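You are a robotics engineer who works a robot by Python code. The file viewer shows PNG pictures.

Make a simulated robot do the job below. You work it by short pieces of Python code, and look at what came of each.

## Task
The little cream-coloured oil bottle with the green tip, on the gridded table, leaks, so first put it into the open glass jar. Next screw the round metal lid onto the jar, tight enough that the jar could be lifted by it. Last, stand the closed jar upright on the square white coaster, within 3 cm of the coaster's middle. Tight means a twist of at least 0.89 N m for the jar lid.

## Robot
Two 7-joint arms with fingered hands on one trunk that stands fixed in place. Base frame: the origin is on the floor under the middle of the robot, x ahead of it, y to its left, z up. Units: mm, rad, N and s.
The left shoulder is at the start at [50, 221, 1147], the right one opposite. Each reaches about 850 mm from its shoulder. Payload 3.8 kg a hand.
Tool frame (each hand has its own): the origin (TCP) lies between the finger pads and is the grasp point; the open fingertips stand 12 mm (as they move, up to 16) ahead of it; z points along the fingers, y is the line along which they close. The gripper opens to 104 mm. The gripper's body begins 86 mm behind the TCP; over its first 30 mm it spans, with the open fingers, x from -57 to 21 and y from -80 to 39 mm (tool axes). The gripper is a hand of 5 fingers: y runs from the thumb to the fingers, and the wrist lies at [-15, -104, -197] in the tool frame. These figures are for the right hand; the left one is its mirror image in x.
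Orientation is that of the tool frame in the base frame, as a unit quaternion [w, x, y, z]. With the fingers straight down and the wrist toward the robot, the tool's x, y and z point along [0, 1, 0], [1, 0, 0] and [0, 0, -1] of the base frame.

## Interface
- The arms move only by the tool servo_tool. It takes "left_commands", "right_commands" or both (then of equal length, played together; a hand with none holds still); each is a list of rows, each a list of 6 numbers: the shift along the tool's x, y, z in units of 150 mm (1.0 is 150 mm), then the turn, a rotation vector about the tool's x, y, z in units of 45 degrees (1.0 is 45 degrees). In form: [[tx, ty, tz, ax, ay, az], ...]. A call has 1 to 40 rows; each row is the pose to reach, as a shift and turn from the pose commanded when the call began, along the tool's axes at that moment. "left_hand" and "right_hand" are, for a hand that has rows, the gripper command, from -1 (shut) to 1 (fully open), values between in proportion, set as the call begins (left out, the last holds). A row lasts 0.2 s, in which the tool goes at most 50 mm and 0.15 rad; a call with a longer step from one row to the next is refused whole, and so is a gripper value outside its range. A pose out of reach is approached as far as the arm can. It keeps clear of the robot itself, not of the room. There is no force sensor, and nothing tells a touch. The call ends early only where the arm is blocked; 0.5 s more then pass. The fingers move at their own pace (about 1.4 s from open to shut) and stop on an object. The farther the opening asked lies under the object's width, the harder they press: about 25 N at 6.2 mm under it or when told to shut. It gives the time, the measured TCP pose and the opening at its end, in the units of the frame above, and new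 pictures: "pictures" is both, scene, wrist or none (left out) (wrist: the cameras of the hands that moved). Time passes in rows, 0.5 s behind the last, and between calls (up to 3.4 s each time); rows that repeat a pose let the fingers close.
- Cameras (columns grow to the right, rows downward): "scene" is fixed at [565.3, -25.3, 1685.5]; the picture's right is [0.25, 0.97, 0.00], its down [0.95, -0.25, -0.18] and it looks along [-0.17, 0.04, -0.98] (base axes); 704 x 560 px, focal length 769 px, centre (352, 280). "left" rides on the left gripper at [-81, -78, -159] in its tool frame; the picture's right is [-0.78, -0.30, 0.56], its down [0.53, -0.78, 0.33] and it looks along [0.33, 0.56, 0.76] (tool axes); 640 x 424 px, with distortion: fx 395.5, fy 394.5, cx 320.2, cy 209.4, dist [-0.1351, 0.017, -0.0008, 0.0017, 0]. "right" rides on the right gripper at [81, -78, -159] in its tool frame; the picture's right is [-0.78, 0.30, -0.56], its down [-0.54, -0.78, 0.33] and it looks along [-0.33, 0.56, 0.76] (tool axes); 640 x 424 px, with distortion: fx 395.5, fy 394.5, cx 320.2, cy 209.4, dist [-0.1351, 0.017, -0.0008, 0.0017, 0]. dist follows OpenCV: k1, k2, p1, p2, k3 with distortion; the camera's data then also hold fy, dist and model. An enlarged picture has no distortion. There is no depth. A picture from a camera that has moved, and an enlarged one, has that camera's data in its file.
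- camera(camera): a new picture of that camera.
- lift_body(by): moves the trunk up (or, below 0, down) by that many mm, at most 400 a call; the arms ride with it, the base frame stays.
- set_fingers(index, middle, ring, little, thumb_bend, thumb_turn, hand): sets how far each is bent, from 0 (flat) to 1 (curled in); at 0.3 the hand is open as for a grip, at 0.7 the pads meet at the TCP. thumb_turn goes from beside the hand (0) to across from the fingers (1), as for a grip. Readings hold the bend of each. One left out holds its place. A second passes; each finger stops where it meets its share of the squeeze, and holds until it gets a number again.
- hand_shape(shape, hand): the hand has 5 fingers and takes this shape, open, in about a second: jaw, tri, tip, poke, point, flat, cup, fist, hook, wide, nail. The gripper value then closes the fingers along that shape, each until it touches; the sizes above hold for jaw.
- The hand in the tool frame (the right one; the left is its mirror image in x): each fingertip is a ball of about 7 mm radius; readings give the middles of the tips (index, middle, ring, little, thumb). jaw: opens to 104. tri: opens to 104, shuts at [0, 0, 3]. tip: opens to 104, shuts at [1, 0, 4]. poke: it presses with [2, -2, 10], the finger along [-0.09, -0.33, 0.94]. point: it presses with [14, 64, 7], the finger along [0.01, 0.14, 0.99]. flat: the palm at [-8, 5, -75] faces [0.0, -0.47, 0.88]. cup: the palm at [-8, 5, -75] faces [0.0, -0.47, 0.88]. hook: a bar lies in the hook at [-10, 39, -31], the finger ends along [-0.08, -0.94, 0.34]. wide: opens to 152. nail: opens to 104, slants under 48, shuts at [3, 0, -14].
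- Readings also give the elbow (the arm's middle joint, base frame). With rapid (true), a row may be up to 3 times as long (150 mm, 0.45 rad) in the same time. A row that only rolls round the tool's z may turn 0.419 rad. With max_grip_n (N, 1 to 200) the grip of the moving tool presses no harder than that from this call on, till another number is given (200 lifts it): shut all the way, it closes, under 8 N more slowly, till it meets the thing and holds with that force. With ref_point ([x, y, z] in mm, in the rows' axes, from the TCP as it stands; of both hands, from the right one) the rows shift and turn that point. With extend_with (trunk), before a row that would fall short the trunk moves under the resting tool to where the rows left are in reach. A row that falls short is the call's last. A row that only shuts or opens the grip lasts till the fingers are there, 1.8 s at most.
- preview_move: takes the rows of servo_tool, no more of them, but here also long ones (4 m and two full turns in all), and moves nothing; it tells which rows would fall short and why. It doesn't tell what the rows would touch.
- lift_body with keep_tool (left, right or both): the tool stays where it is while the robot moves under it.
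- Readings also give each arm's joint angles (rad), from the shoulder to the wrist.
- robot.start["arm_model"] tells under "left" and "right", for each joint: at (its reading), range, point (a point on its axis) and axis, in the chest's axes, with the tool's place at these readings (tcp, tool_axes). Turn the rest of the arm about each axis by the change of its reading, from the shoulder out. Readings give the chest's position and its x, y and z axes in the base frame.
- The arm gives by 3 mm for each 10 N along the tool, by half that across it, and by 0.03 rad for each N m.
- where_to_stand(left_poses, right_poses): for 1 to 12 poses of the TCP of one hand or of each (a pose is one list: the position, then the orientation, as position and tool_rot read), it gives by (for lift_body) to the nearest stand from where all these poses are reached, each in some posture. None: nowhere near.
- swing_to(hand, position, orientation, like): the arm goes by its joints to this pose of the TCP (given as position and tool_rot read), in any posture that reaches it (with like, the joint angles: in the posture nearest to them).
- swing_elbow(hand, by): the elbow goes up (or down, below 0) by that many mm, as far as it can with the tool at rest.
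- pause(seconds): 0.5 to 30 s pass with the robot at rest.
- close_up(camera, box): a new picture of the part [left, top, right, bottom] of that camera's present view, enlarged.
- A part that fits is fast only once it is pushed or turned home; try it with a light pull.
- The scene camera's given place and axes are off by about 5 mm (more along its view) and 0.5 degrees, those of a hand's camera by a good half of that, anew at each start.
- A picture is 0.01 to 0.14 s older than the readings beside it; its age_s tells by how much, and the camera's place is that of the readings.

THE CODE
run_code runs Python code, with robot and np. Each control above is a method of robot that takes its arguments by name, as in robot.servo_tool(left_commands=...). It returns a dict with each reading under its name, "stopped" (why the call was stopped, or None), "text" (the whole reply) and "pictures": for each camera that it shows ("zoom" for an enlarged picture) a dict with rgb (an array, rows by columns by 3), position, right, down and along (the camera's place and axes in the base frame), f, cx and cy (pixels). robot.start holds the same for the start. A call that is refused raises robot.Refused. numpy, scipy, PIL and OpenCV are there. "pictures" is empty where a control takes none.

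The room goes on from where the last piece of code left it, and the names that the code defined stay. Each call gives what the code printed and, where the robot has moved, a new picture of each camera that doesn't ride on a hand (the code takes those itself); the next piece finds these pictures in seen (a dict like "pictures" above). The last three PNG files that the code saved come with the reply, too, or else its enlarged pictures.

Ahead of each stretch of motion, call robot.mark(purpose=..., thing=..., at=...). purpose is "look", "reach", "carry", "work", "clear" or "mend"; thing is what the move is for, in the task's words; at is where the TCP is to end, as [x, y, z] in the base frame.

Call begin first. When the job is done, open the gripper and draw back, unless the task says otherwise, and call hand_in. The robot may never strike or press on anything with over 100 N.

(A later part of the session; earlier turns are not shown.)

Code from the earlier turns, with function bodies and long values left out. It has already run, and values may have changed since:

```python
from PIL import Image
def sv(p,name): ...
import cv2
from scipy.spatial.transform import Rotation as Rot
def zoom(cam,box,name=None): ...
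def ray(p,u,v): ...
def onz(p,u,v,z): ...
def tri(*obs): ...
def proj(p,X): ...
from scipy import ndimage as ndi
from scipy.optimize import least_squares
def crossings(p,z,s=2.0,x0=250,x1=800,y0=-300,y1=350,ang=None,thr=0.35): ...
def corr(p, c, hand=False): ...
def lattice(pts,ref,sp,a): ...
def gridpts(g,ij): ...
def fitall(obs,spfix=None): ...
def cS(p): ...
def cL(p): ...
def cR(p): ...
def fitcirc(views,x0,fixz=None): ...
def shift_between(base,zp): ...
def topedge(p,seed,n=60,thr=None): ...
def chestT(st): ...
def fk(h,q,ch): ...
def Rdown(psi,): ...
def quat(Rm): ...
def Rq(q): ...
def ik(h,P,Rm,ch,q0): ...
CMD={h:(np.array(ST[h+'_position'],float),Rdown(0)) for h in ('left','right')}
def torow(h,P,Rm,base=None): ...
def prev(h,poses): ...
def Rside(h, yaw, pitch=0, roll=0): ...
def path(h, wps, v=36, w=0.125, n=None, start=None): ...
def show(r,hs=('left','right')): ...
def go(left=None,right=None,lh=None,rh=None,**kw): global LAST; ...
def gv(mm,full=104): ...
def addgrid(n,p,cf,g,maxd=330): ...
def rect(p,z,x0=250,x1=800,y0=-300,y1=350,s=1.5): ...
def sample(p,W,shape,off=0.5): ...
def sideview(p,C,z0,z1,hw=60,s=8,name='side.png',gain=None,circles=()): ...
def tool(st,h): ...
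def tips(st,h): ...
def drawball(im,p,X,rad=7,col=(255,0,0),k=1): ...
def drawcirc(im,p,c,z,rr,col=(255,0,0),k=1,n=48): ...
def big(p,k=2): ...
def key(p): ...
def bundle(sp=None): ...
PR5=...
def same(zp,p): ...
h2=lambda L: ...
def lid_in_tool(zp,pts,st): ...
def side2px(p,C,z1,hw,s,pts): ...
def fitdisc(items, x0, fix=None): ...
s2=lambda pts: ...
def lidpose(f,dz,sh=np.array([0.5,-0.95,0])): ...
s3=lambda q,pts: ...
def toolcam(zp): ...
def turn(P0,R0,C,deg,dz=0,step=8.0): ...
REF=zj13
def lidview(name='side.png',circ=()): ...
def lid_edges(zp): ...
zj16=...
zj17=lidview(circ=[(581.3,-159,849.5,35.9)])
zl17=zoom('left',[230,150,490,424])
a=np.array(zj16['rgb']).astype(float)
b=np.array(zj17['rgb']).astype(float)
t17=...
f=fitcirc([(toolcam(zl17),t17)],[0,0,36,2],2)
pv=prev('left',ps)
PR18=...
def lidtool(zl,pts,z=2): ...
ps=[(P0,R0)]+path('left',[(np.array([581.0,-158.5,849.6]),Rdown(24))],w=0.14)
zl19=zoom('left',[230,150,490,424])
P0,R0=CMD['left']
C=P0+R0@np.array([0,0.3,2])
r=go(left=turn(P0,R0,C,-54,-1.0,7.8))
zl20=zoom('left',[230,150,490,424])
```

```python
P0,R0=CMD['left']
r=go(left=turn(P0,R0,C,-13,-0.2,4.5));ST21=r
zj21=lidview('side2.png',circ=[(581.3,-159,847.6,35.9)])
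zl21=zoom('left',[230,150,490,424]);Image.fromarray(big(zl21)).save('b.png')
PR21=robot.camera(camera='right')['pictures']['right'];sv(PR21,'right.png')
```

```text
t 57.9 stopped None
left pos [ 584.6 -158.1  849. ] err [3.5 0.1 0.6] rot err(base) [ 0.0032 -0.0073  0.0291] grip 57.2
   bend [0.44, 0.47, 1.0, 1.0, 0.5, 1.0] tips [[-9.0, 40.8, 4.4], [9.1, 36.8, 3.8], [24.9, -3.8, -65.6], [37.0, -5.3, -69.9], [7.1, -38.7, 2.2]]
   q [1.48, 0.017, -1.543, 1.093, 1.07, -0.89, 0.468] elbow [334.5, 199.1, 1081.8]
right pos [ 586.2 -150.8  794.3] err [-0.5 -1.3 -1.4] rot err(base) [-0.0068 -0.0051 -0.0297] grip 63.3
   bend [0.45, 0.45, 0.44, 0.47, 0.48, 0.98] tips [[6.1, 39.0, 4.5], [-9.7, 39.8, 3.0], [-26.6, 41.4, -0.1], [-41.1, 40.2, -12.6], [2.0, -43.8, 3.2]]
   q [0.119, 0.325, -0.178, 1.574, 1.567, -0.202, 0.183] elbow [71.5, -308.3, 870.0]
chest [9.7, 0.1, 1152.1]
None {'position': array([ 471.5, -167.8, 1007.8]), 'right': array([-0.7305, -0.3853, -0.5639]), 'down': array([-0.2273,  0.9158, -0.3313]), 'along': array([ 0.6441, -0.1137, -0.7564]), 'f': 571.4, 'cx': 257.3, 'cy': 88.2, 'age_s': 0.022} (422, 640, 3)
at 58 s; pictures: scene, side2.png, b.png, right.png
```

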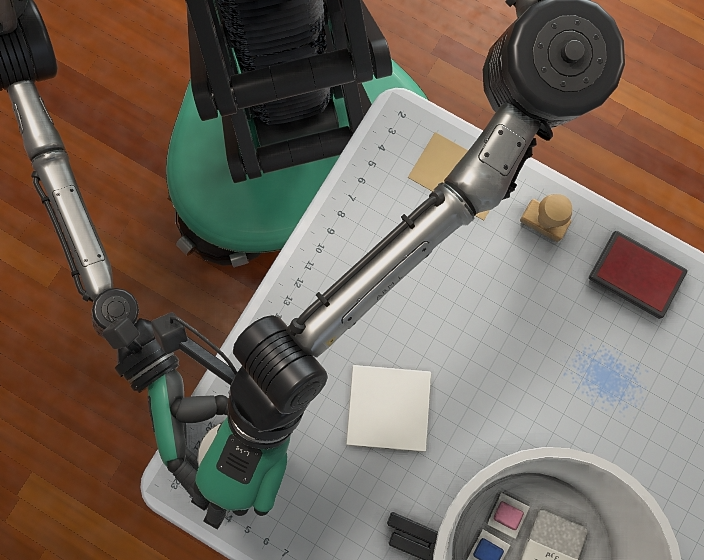

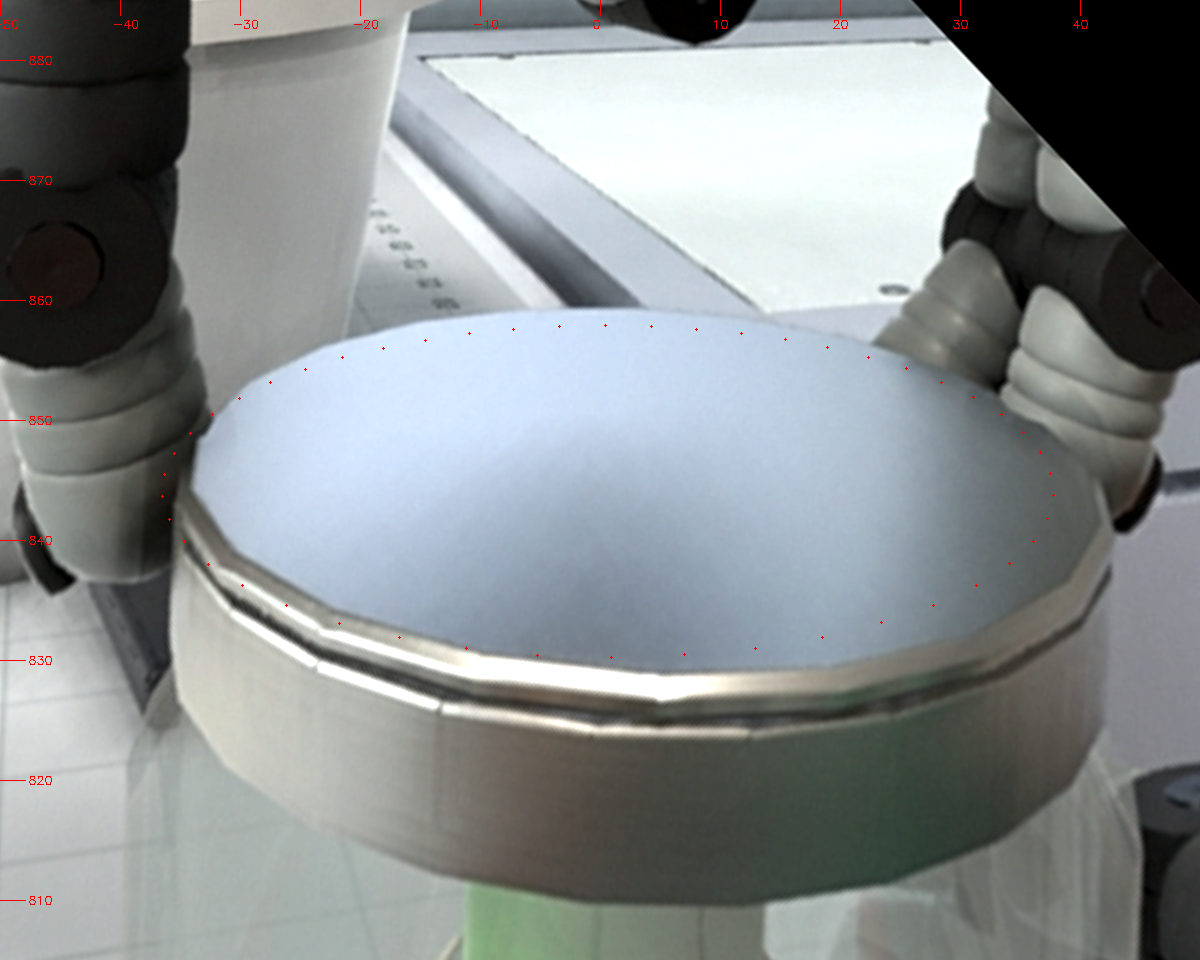

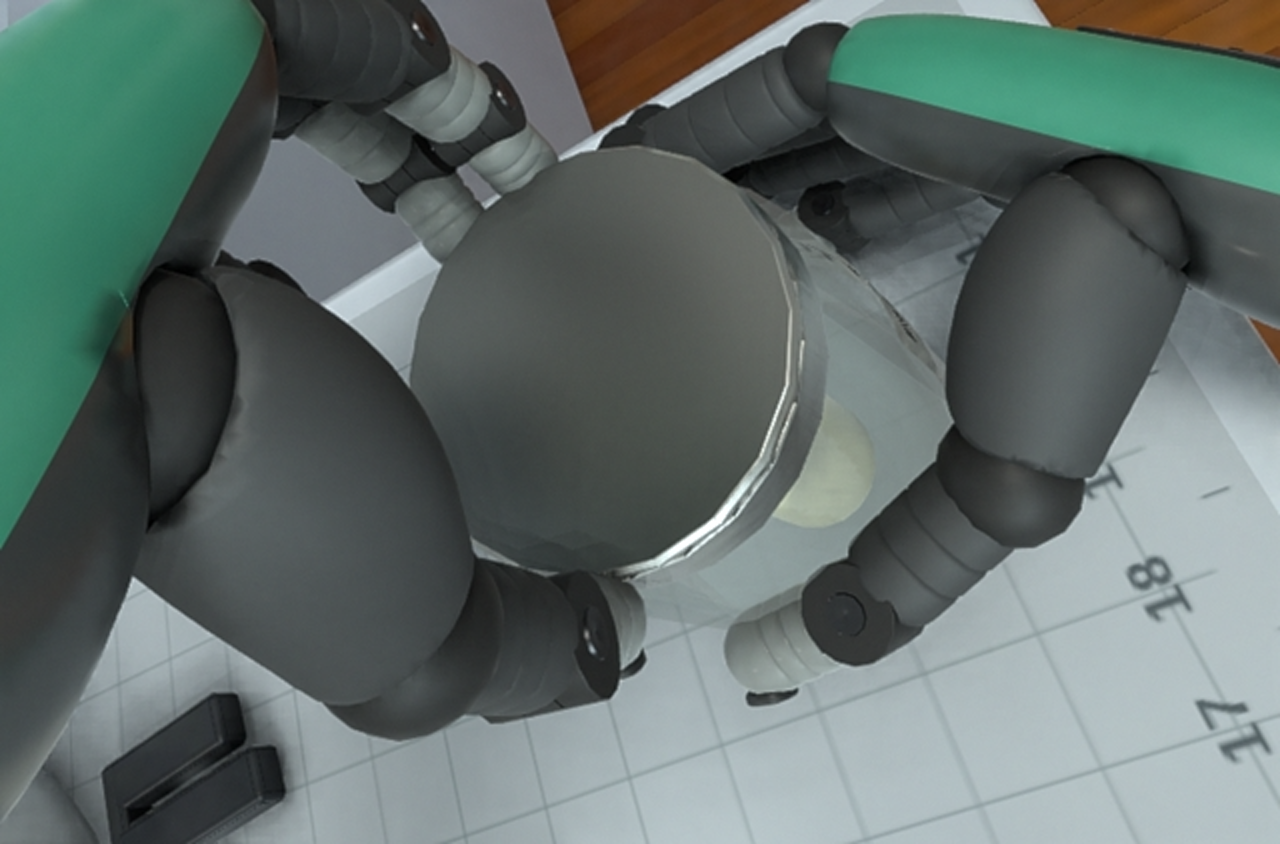

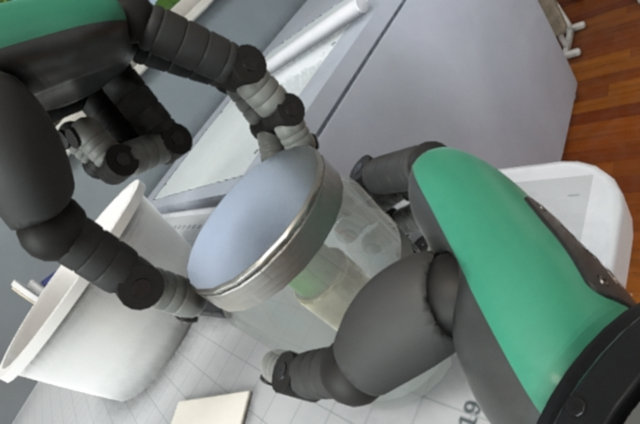

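```python
def relpose(p0,p1,boxes):
    # small motion of the right hand between two pictures, from patches with rough depths
    q=cR(same(p0,REF));A=cv2.cvtColor(np.array(p0['rgb']).astype('uint8'),cv2.COLOR_RGB2GRAY);B=cv2.cvtColor(np.array(p1['rgb']).astype('uint8'),cv2.COLOR_RGB2GRAY)
    Xs=[];U=[]
    for (u,w,z) in boxes:
        k=9;tpl=A[w-k:w+k+1,u-k:u+k+1];s=22;w0=max(0,w-k-s);u0=max(0,u-k-s);reg=B[w0:w+k+s+1,u0:u+k+s+1]
        m=cv2.matchTemplate(reg,tpl,cv2.TM_CCOEFF_NORMED);i,j=np.unravel_index(m.argmax(),m.shape)
        if m[i,j]<0.85 or i in(0,m.shape[0]-1) or j in(0,m.shape[1]-1): print('skip',u,w,round(float(m[i,j]),2));continue
        di=0.5*(m[i-1,j]-m[i+1,j])/(m[i-1,j]-2*m[i,j]+m[i+1,j]);dj=0.5*(m[i,j-1]-m[i,j+1])/(m[i,j-1]-2*m[i,j]+m[i,j+1])
        Xs.append(onz(q,u+.5,w+.5,z));U.append((u0+j+dj+k+.5,w0+i+di+k+.5))
    Xs=np.array(Xs);U=np.array(U);T0=CMD['right'][0]
    def res(v):
        Rm=Rot.from_rotvec(v[3:]).as_matrix();q2=dict(q);q2['position']=T0+v[:3]+Rm@(q['position']-T0)
        for k in ('right','down','along'):q2[k]=Rm@q[k]
        return np.r_[(proj(q2,Xs)-U).ravel()/0.3,v[:3]/3]
    r=least_squares(res,np.zeros(6),x_scale=[1,1,1,.005,.005,.005]);sd=np.sqrt(np.diag(np.linalg.inv(r.jac.T@r.jac)))
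    print('n',len(Xs),'shift',r.x[:3].round(1),'rot',r.x[3:].round(4),'sd',sd[3:].round(4),'rms px',(np.sqrt(np.mean(r.fun**2))*0.3).round(2));return r.x
BX=[(580,45,0),(586,71,0),(572,15,0),(250,387,743),(184,394,743),(601,174,740),(582,195,740),(585,161,740),(12,371,885),(130,392,750),(232,372,740),(205,365,740)]
relpose(PR18,PR21,BX)
```

```text
skip 12 371 0.84
skip 205 365 0.81
n 10 shift [ 2.5 -3.8 -2.4] rot [-0.0045 -0.005  -0.0269] sd [0.0005 0.0005 0.0004] rms px 2.58
at 58 s; pictures: none, as the robot has not moved
```

```python
def relpose2(p0,p1,x0):
    q=cR(same(p0,REF));g=lambda p:np.array(p['rgb']).astype(float).mean(2)
    hp=lambda a:ndi.gaussian_filter(a,1.0)-ndi.gaussian_filter(a,5)
    A,B=hp(g(p0)),hp(g(p1));T0=CMD['right'][0]
    regs=[((170,345,240,385),740),((165,385,245,420),743),((560,168,625,235),740),((585,5,625,150),0),((560,5,585,55),0)]
    W=[];Vv=[]
    for (a,b,c,d),z in regs:
        for u in range(a,c,2):
            for w in range(b,d,2): W.append(onz(q,u+.5,w+.5,z));Vv.append(A[w,u])
    W=np.array(W);Vv=np.array(Vv)
    def res(v):
        Rm=Rot.from_rotvec(v[3:]).as_matrix();q2=dict(q);q2['position']=T0+v[:3]+Rm@(q['position']-T0)
        for k in ('right','down','along'):q2[k]=Rm@q[k]
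        uv=proj(q2,W)-.5
        return np.r_[(ndi.map_coordinates(B,[uv[:,1],uv[:,0]],order=1,mode='nearest')-Vv)/3,v[:3]/1.0]
    best=None
    for dz in (-0.004,0,0.004):
        r=least_squares(res,np.array(x0)+[0,0,0,0,0,dz],x_scale=[1,1,1,.003,.003,.003],loss='soft_l1',diff_step=None)
        if best is None or r.cost<best.cost:best=r
    print('shift',best.x[:3].round(1),'rot',best.x[3:].round(4),'cost',round(best.cost,1),'of',round(float(np.sum(np.sqrt(1+(Vv/3)**2)-1)),1));return best.x
x=relpose2(PR18,PR21,[0,-1,0,-0.004,-0.005,-0.031])
x=relpose2(PR5,PR21,[0,-1,0,-0.004,-0.005,-0.031])
x=relpose2(PR5,PR18,[0,0,0,0,0,0.0])
```

```text
shift [ 0.3 -3.1 -0. ] rot [-0.0039 -0.005  -0.0277] cost 1483.2 of 5399.7
shift [-0.3 -2.1  0.3] rot [-0.0052 -0.0057 -0.029 ] cost 1289.7 of 5821.5
shift [-0.6  0.8  0.3] rot [-0.0012 -0.0009 -0.0013] cost 558.0 of 5821.5
at 58 s; pictures: none, as the robot has not moved
```

```python
robot.mark(purpose='work',thing='screw the round metal lid tight (new hold)',at=[580.7,-158.3,849.3])
P0,R0=CMD['left']
ps=[(P0,R0)]+path('left',[(np.array([580.7,-158.3,849.4]),Rdown(-15))],w=0.14)
r=go(left=ps,lh=gv(86));ST22=r
zj22=lidview('side.png',circ=[(581.3,-159,847.6,35.9)])
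zl22=zoom('left',[230,150,490,424]);Image.fromarray(big(zl22)).save('a.png')
PR22=robot.camera(camera='right')['pictures']['right']
x=relpose2(PR5,PR22,[0,0,0,0,0,0.0])
crop=lambda p:cv2.resize(np.array(p['rgb']).astype('uint8')[150:330,280:440],None,fx=3,fy=3,interpolation=cv2.INTER_CUBIC)
Image.fromarray(np.hstack([crop(PR18),crop(PR21),crop(PR22)])).save('c.png')
```

```text
t 60.4 stopped None
left pos [ 582.4 -158.2  848.7] err [ 1.7  0.1 -0.7] rot err(base) [ 0.0008 -0.0044  0.0008] grip 86.4
   bend [0.37, 0.37, 0.95, 0.96, 0.37, 0.98] tips [[-9.1, 50.1, 3.9], [9.2, 50.1, 4.0], [25.2, -7.5, -55.0], [36.2, -7.4, -61.8], [0.7, -51.5, 2.2]]
   q [1.48, -0.063, -1.567, 1.108, 0.791, -1.122, 1.075] elbow [329.7, 169.8, 1081.7]
right pos [ 586.8 -149.5  794.6] err [ 0.1 -0.  -1.1] rot err(base) [-0.0052  0.0023 -0.0004] grip 63.5
   bend [0.45, 0.45, 0.44, 0.46, 0.48, 0.99] tips [[6.1, 39.0, 4.5], [-9.7, 39.8, 3.0], [-26.8, 42.0, 1.2], [-42.2, 41.0, -12.2], [0.1, -43.1, 3.3]]
   q [0.127, 0.33, -0.176, 1.566, 1.585, -0.234, 0.175] elbow [75.6, -308.4, 868.9]
chest [9.8, 0.0, 1152.0]
None {'position': array([ 483. , -217.3, 1006.8]), 'right': array([-0.4822, -0.6729, -0.5609]), 'down': array([-0.6113,  0.7172, -0.3346]), 'along': array([ 0.6275,  0.1816, -0.7572]), 'f': 571.4, 'cx': 257.3, 'cy': 88.2, 'age_s': 0.014} (422, 640, 3)
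shift [-0.4 -0.1 -0.5] rot [-0.0039  0.0026 -0.0016] cost 1859.4 of 5821.5
at 60 s; pictures: scene, side.png, a.png, c.png
```

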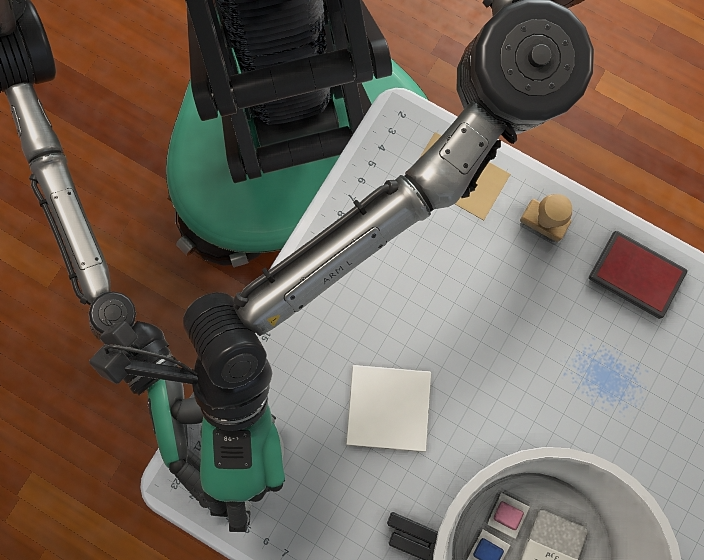

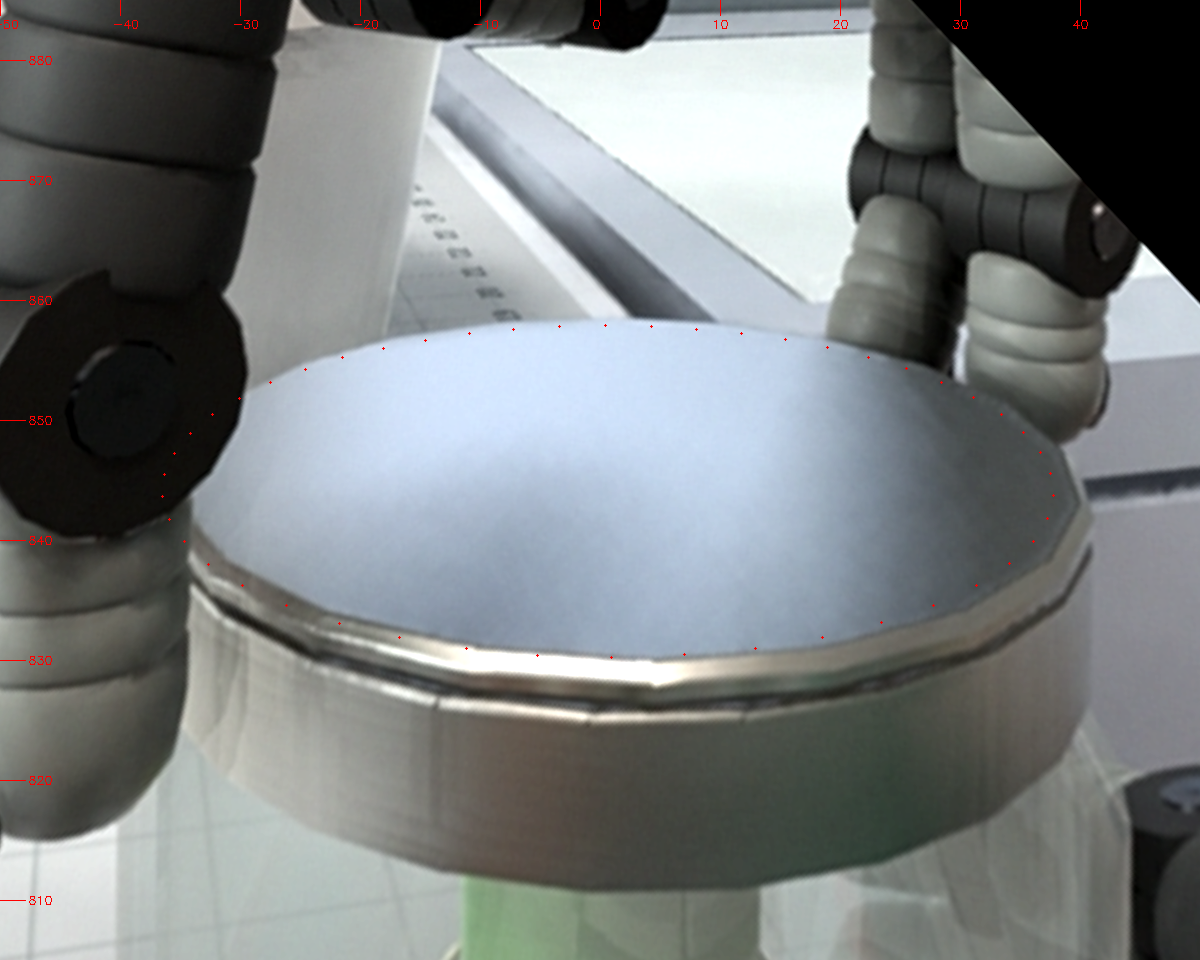

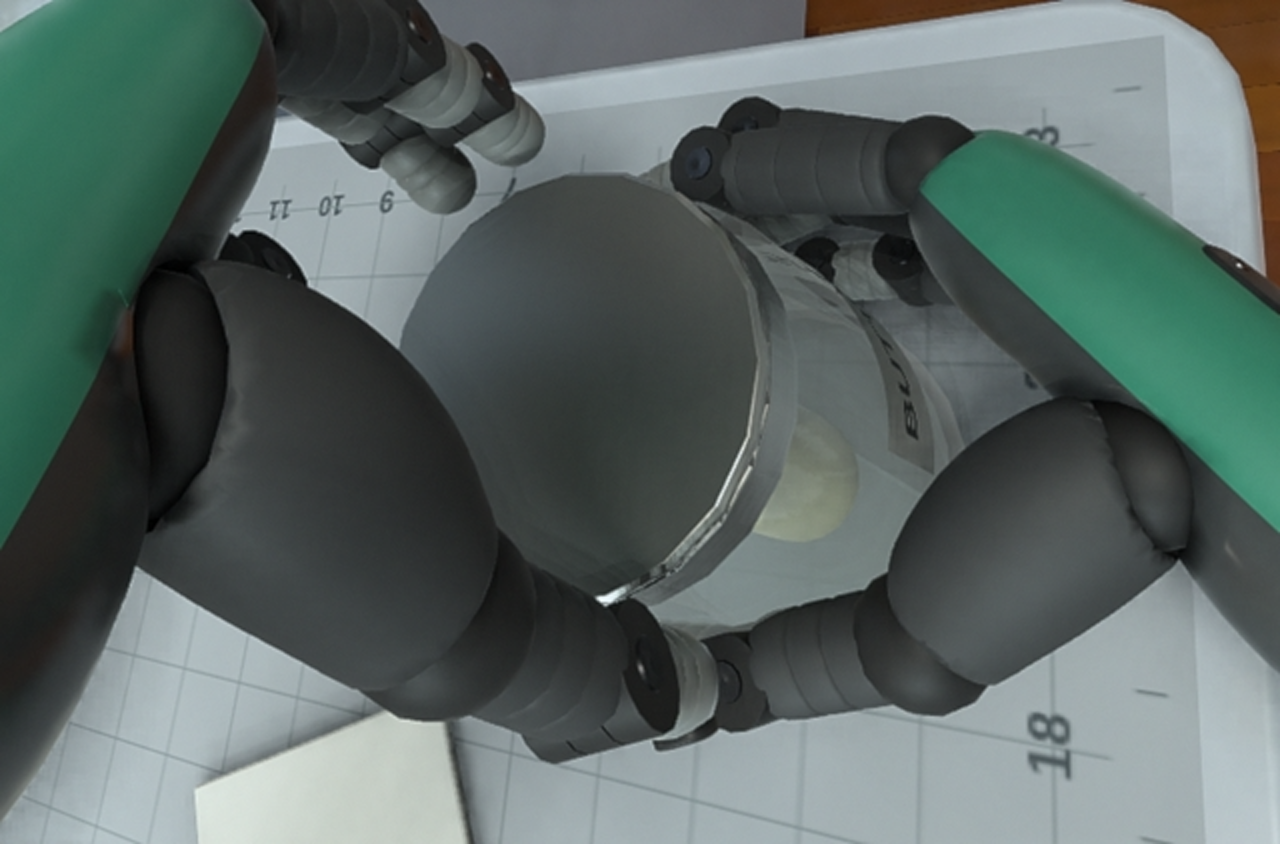

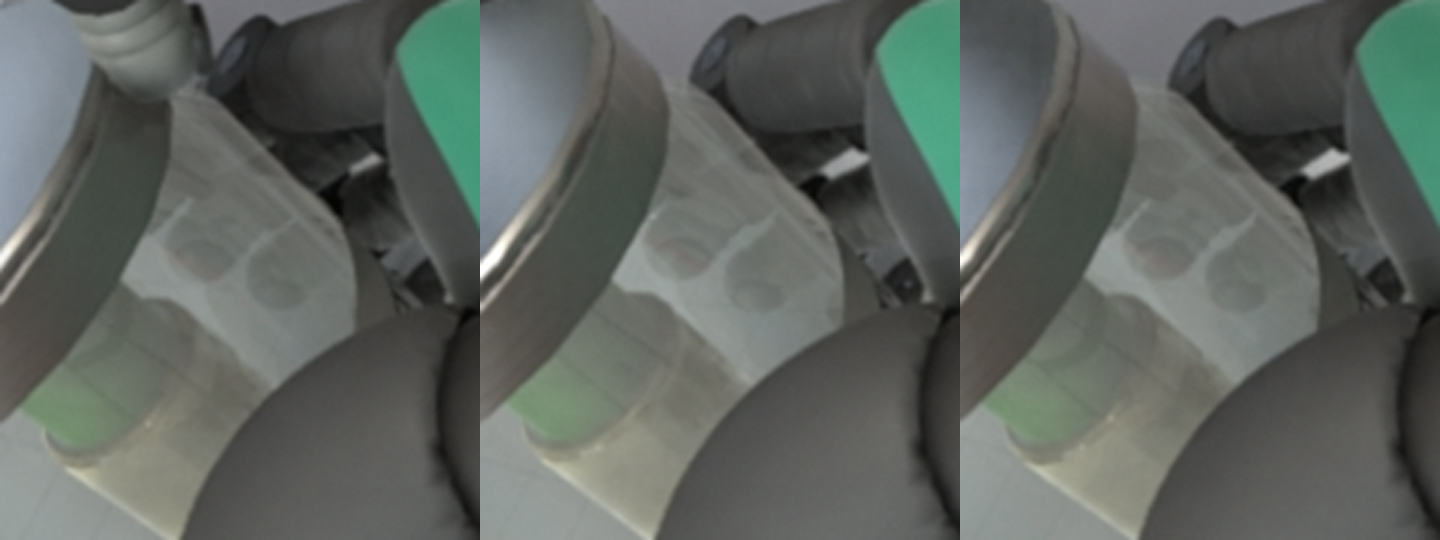

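```python
def cylaz(q,u,w,c,rad=40):
    o,d=ray(q,u,w);a=d[:2]@d[:2];b=2*d[:2]@(o[:2]-c);cc=(o[:2]-c)@(o[:2]-c)-rad**2;t=(-b-np.sqrt(max(b*b-4*a*cc,0)))/2/a;X=o+t*d
    return round(float(np.degrees(np.arctan2(X[1]-c[1],X[0]-c[0]))),1),round(float(X[2]),1)
def cmdcam(zp,P,Rm):
    q=toolcam(zp);q['position']=P+Rm@q['position']
    for k in ('right','down','along'):q[k]=Rm@q[k]
    return q
f=lidtool(zl22,[(567,179),(622,179),(672,200),(714,238),(743,291),(755,355),(745,425),(716,490),(670,547),(510,199),(459,235),(422,288),(402,347)])
q=cmdcam(zl22,*CMD['left']);c=(CMD['left'][0]+CMD['left'][1]@np.r_[f[:2],2])[:2];print(c,cylaz(q,445,223.5,c),cylaz(q,466.5,236,c))
q=cmdcam(zl19,np.array([581.0,-158.5,849.6]),Rdown(24));c=np.array([580.3,-157.7]);print(cylaz(q,410,291.5,c),cylaz(q,434,295,c))
r=go(left=[CMD['left']],lh=-1)
r=robot.pause(seconds=1.0);show(r);ST23=r
zl23=zoom('left',[230,150,490,424]);Image.fromarray(big(zl23)).save('a.png')
zj23=lidview('side.png',circ=[(581.3,-159,847.6,35.9)])
```

```text
[-0.2 -0.3 35.6  2. ] rms 0.28
[ 580.36515454 -158.4338629 ] (-138.1, 792.8) (-139.3, 763.8)
(-138.6, 795.0) (-138.2, 768.1)
t 61.8 stopped None
left pos [ 580.2 -158.8  848.6] err [-0.5 -0.5 -0.8] rot err(base) [ 0.0024 -0.0032  0.0008] grip 66.8
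   bend [0.44, 0.46, 0.97, 0.98, 0.44, 0.99] tips [[-9.5, 39.8, 4.0], [9.1, 38.4, 4.1], [25.5, -6.7, -57.9], [35.9, -8.3, -64.5], [0.5, -42.0, 2.7]]
   q [1.48, -0.063, -1.569, 1.108, 0.791, -1.124, 1.073] elbow [329.7, 169.8, 1081.7]
right pos [ 587.1 -149.7  794.8] err [ 0.4 -0.2 -0.9] rot err(base) [-0.0048  0.004  -0.0025] grip 63.5
   bend [0.45, 0.45, 0.44, 0.46, 0.48, 0.99] tips [[6.1, 39.0, 4.5], [-9.7, 40.8, 4.6], [-26.8, 42.0, 1.2], [-42.2, 41.0, -12.2], [0.1, -43.1, 3.3]]
   q [0.129, 0.33, -0.176, 1.564, 1.585, -0.234, 0.175] elbow [75.6, -308.4, 868.9]
chest [9.8, 0.1, 1152.0]
t 62.8 stopped None
left pos [ 580.3 -158.8  848.5] err [-0.4 -0.5 -0.9] rot err(base) [ 0.0024 -0.0032  0.0008] grip 62.6
   bend [0.45, 0.46, 1.0, 1.0, 0.48, 0.99] tips [[-9.5, 39.8, 4.0], [9.1, 38.4, 4.1], [24.9, -5.8, -64.8], [36.8, -6.0, -69.5], [0.5, -42.0, 2.7]]
   q [1.494, -0.065, -1.59, 1.107, 0.81, -1.114, 1.084] elbow [334.2, 173.5, 1082.8]
right pos [ 587.3 -149.7  794.8] err [ 0.6 -0.2 -0.9] rot err(base) [-0.0048  0.004  -0.0025] grip 63.5
   bend [0.45, 0.45, 0.44, 0.46, 0.48, 0.99] tips [[6.1, 39.0, 4.5], [-9.7, 40.8, 4.6], [-26.8, 42.0, 1.2], [-42.8, 40.9, -11.7], [0.1, -43.1, 3.3]]
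   q [0.129, 0.328, -0.175, 1.562, 1.59, -0.236, 0.168] elbow [75.8, -310.6, 869.9]
chest [9.9, 0.0, 1152.3]
None {'position': array([ 482.6, -217.5, 1006.5]), 'right': array([-0.4844, -0.6709, -0.5613]), 'down': array([-0.6105,  0.7189, -0.3324]), 'along': array([ 0.6266,  0.1817, -0.7579]), 'f': 571.4, 'cx': 257.3, 'cy': 88.2, 'age_s': 0.039} (422, 640, 3)
at 63 s; pictures: scene, a.png, side.png
```

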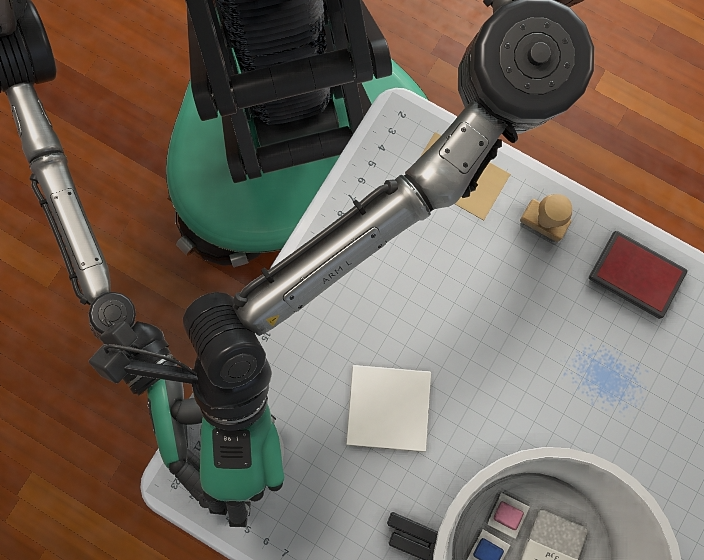

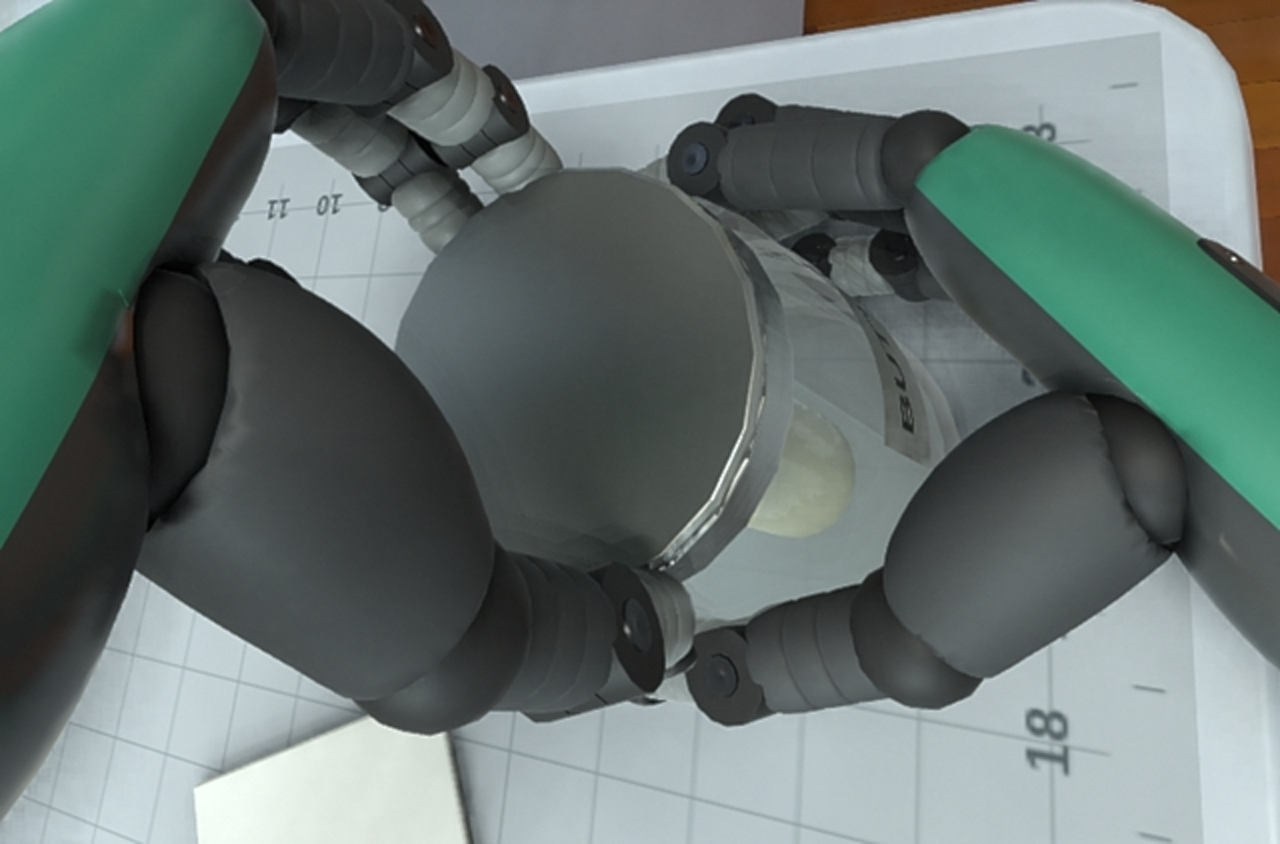

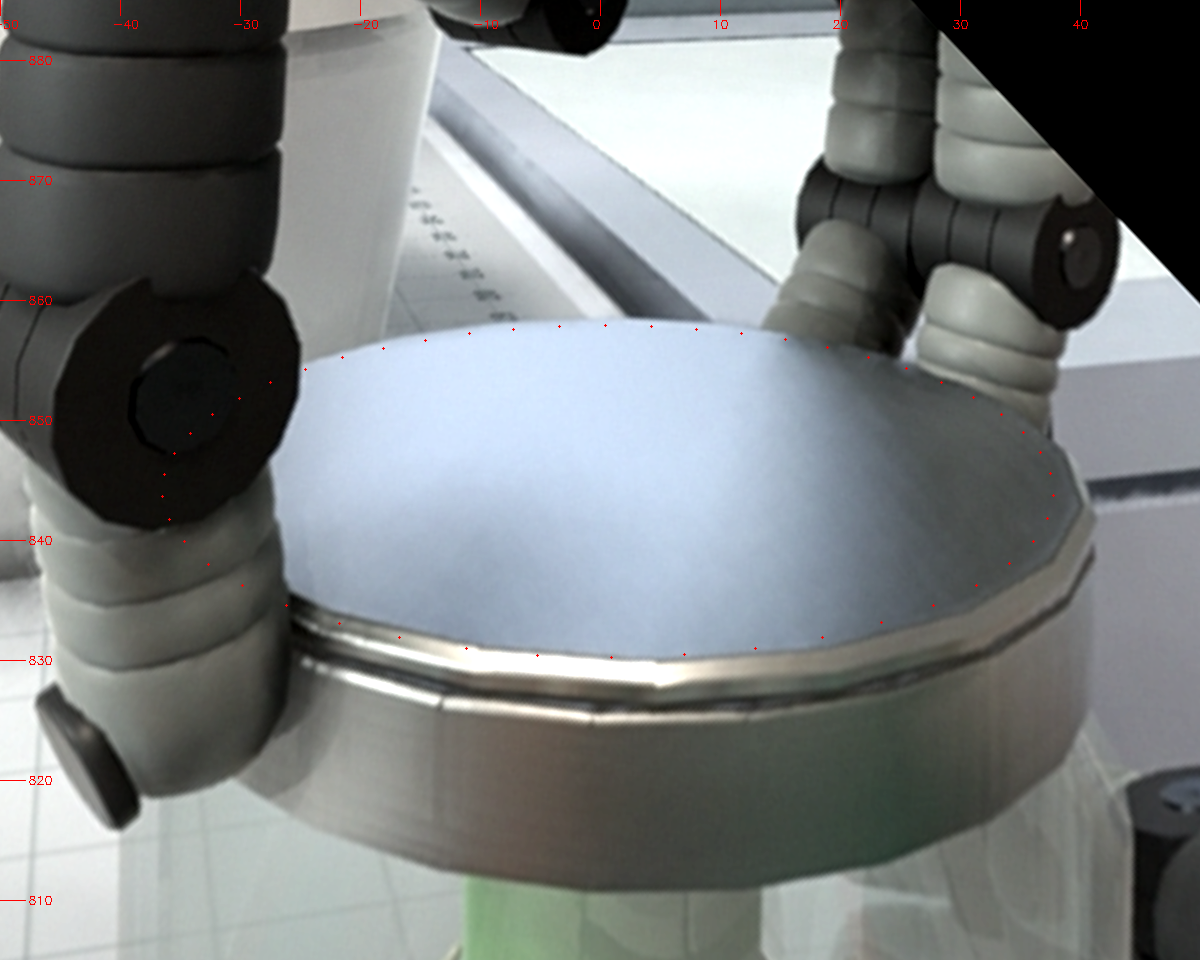

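```python
robot.mark(purpose='work',thing='screw the round metal lid tight',at=[580.7,-158.3,849.0])
P0,R0=CMD['left'];C=P0+R0@np.array([0,0,2])
r=go(left=turn(P0,R0,C,-22,-0.3,4.0));ST24=r
zj24=lidview('side.png',circ=[(581.3,-159,847.6,35.9)])
zl24=zoom('left',[230,150,490,424]);Image.fromarray(big(zl24)).save('a.png')
PR24=robot.camera(camera='right')['pictures']['right']
x=relpose2(PR5,PR24,[0,-1,0,-0.004,-0.003,ST24 and Rot.from_matrix(Rq(r['right_tool_rot'])@CMD['right'][1].T).as_rotvec()[2]])
```

```text
t 64.5 stopped None
left pos [ 583.5 -155.7  849.4] err [2.8 2.6 0.3] rot err(base) [ 0.0036 -0.0027  0.0291] grip 58.7
   bend [0.44, 0.48, 1.0, 1.0, 0.5, 0.98] tips [[-7.1, 40.7, 4.3], [10.0, 35.8, 4.0], [24.6, -3.9, -65.5], [36.8, -6.0, -69.5], [-4.0, -39.8, 2.9]]
   q [1.477, 0.009, -1.543, 1.11, 0.981, -0.935, 0.623] elbow [334.4, 195.0, 1077.7]
right pos [ 587.6 -151.9  795.9] err [ 0.9 -2.4  0.2] rot err(base) [-0.0087 -0.0044 -0.0277] grip 63.5
   bend [0.45, 0.45, 0.44, 0.46, 0.48, 0.99] tips [[6.1, 39.0, 4.5], [-9.7, 40.8, 4.6], [-26.6, 42.1, 0.7], [-43.2, 40.2, -11.6], [0.7, -43.0, 3.4]]
   q [0.12, 0.323, -0.175, 1.571, 1.573, -0.206, 0.176] elbow [72.8, -307.1, 872.5]
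chest [9.8, 0.2, 1152.4]
None {'position': array([ 473. , -178.9, 1008.5]), 'right': array([-0.6867, -0.4593, -0.5634]), 'down': array([-0.3219,  0.8871, -0.3308]), 'along': array([ 0.6516, -0.0458, -0.7571]), 'f': 571.4, 'cx': 257.3, 'cy': 88.2, 'age_s': 0.028} (422, 640, 3)
shift [ 0.3 -2.9  0.9] rot [-0.0049 -0.0059 -0.0282] cost 1375.0 of 5821.5
at 65 s; pictures: scene, side.png, a.png
```

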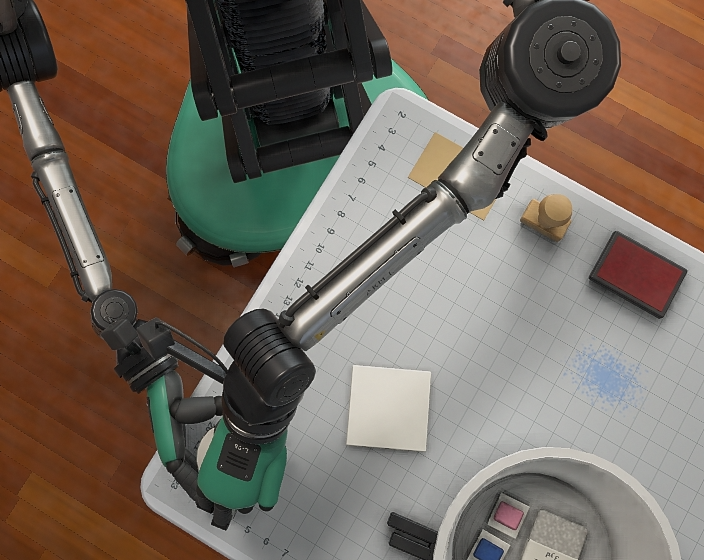

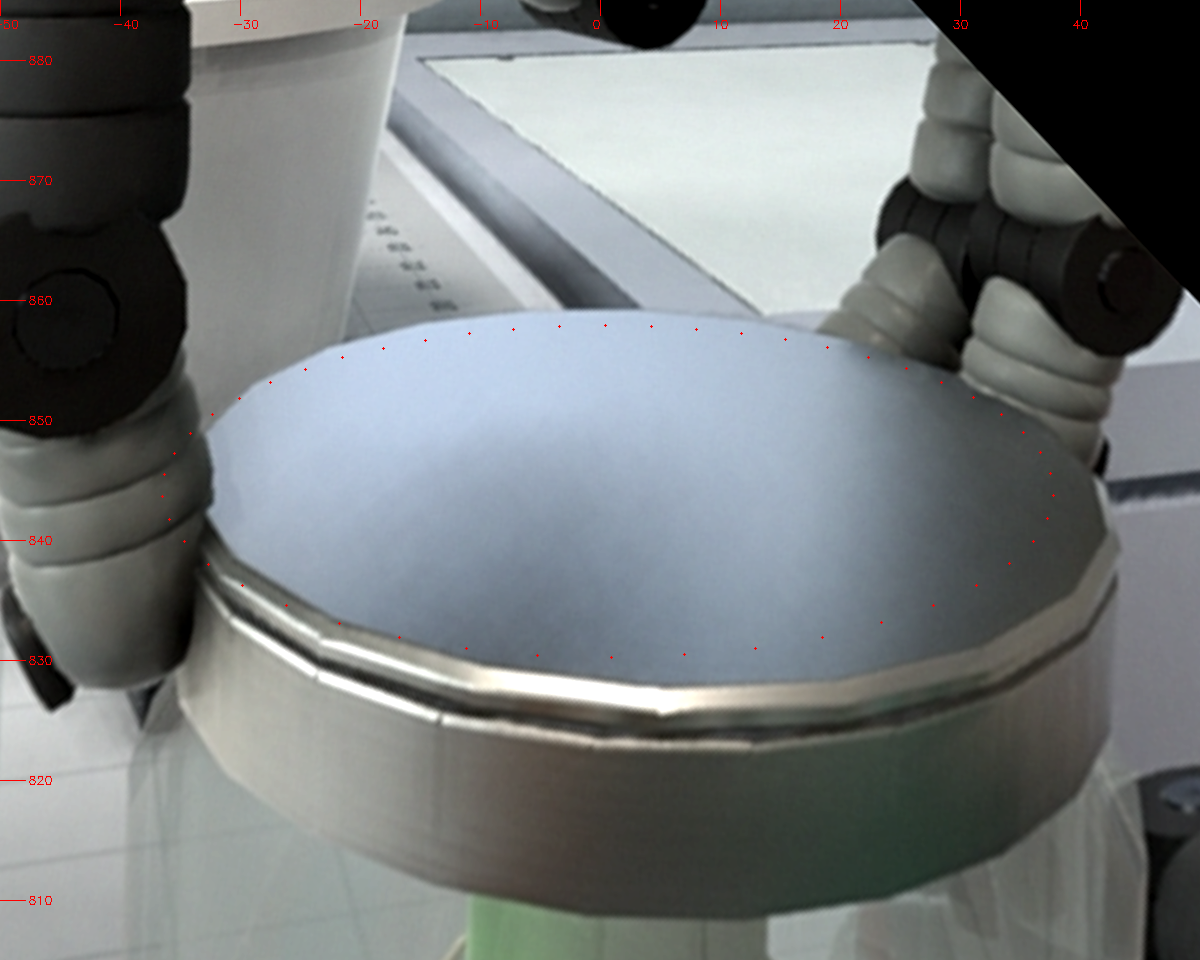

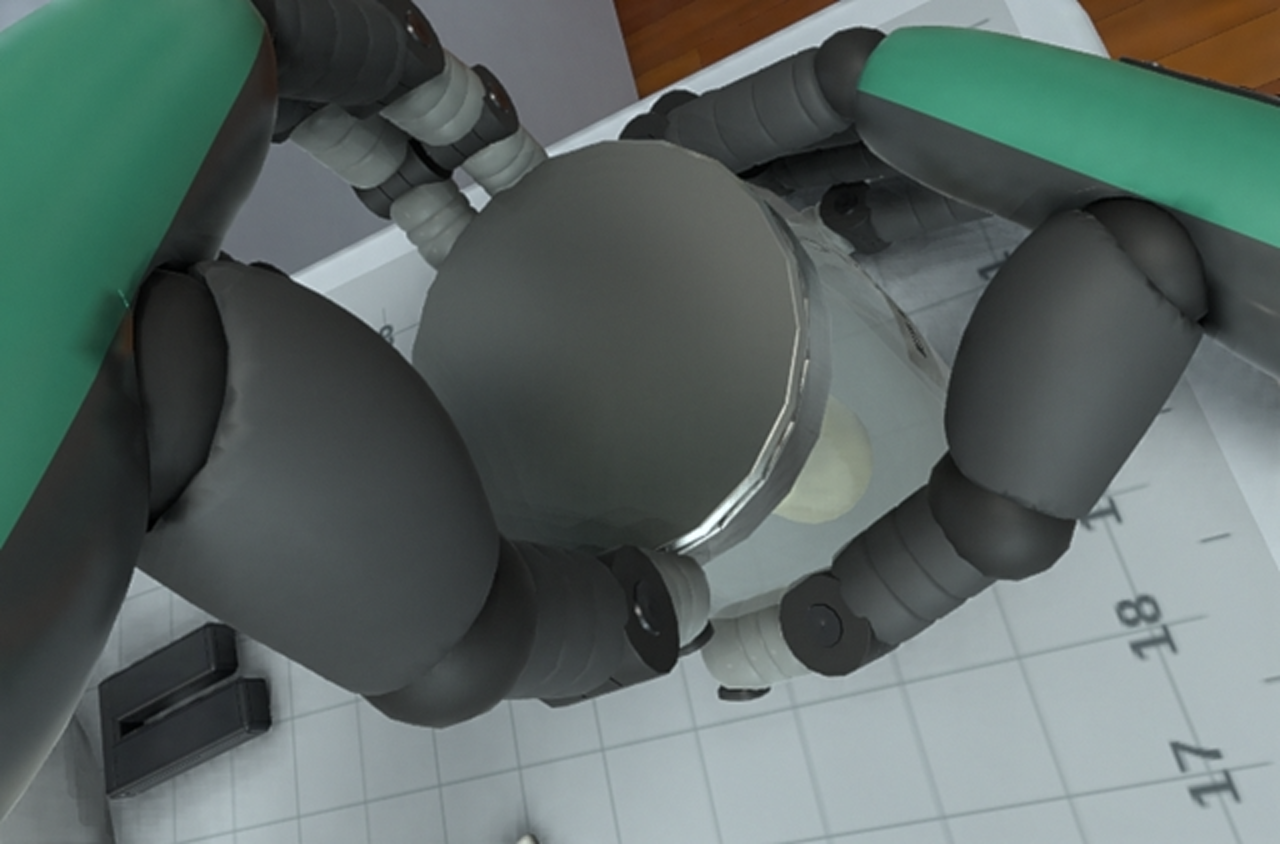

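```python
robot.mark(purpose='work',thing='screw the round metal lid tight (stronger hold)',at=[580.0,-162.0,850.0])
AX=np.array([580.5,-158.4])
def jawpose(psi,z):
    R1=Rdown(psi);return (np.r_[AX,z]-R1[:,0]*3.6,R1@Rot.from_rotvec([0,np.radians(-6),0]).as_matrix())
P0,R0=CMD['left']
ps=[(P0,R0)]+path('left',[jawpose(-8,868)],w=0.14)
pv=prev('left',ps+[jawpose(-8,850),jawpose(-25,850),jawpose(-45,850)])
if 'every row' in pv['text']:
    r=go(left=ps,lh=gv(88))
    r=robot.hand_shape(shape='jaw',hand='left');show(r,['left'])
    r=go(left=[jawpose(-8,z) for z in (864,857,852,850)],lh=gv(92));ST25=r
    zj25=lidview('side.png',circ=[(581.3,-159,847.6,35.9)])
    zl25=zoom('left',[230,150,490,424]);Image.fromarray(big(zl25)).save('a.png');print(tips(r,'left').round(1))
```

```text
every row is in reach
left fingertips at the last pose, as now bent (base frame): [[602.0, -195.0, 846.0], [610.0, -180.0, 845.0], [598.0, -136.0, 913.0], [605.0, -126.0, 915.0], [547.0, -136.0, 847.0]]
t 67.5 stopped None
left pos [ 580.8 -162.2  867. ] err [ 0.8 -0.2 -1. ] rot err(base) [-0.0018 -0.0027  0.0051] grip 88.3
   bend [0.36, 0.36, 0.95, 0.96, 0.37, 0.98] tips [[-7.7, 51.4, 3.8], [8.7, 51.1, 4.5], [25.1, -6.5, -54.7], [35.7, -8.2, -62.0], [-0.2, -53.0, 3.0]]
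   q [1.485, -0.035, -1.527, 1.157, 0.787, -1.154, 1.222] elbow [333.8, 182.5, 1085.4]
right pos [ 587.3 -150.2  794.2] err [ 0.6 -0.7 -1.5] rot err(base) [-0.0075  0.0057 -0.0037] grip 63.5
   bend [0.45, 0.45, 0.44, 0.46, 0.48, 0.99] tips [[6.1, 39.0, 4.5], [-9.7, 40.8, 4.6], [-26.6, 42.1, 0.7], [-43.3, 41.2, -11.7], [0.5, -41.7, 3.2]]
   q [0.129, 0.328, -0.176, 1.562, 1.588, -0.236, 0.169] elbow [75.1, -310.9, 867.9]
chest [9.7, 0.2, 1152.6]
t 68.4 stopped None
left pos [ 580.8 -162.4  867.1] err [ 0.8 -0.4 -0.9] rot err(base) [-0.0003 -0.0015  0.0022] grip 103.1
   bend [0.31, 0.3, 0.36, 0.41, 0.3, 0.97] tips [[-5.8, 58.0, 2.8], [10.6, 59.5, 4.0], [26.9, 51.2, 1.9], [43.1, 46.6, -14.1], [0.4, -59.3, 2.5]]
   q [1.487, -0.035, -1.527, 1.155, 0.789, -1.154, 1.22] elbow [334.1, 180.2, 1080.7]
chest [9.7, 0.0, 1152.6]
t 69.7 stopped None
left pos [ 580.4 -162.7  850.6] err [ 0.4 -0.7  0.6] rot err(base) [-0.0001  0.0015  0.0049] grip 94.9
   bend [0.35, 0.36, 0.35, 0.37, 0.33, 0.98] tips [[-5.9, 49.6, 5.0], [10.6, 51.0, 4.0], [27.3, 52.2, 1.0], [42.3, 50.8, -15.9], [0.3, -52.1, 4.7]]
   q [1.457, -0.044, -1.541, 1.134, 0.763, -1.127, 1.229] elbow [333.6, 177.3, 1077.3]
right pos [ 587.5 -150.3  794.2] err [ 0.8 -0.8 -1.5] rot err(base) [-0.0069  0.0046 -0.003 ] grip 63.7
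   bend [0.45, 0.45, 0.43, 0.46, 0.48, 0.99] tips [[6.1, 39.0, 4.5], [-10.8, 39.8, 3.8], [-28.2, 42.6, 0.6], [-43.3, 41.2, -11.7], [0.5, -41.7, 3.2]]
   q [0.129, 0.328, -0.175, 1.56, 1.592, -0.239, 0.166] elbow [74.0, -309.6, 871.1]
chest [9.7, -0.1, 1152.6]
None {'position': array([ 494.4, -214.4, 1017.7]), 'right': array([-0.4052, -0.7825, -0.4727]), 'down': array([-0.7015,  0.5977, -0.3881]), 'along': array([ 0.5862,  0.1744, -0.7912]), 'f': 571.4, 'cx': 257.3, 'cy': 88.2, 'age_s': 0.045} (422, 640, 3)
[[ 628.7 -175.7  846.2]
 [ 632.3 -159.5  845.4]
 [ 635.8 -142.9  846.7]
 [ 636.6 -126.2  861.9]
 [ 528.7 -155.9  846. ]]
at 70 s; pictures: scene, side.png, a.png
```

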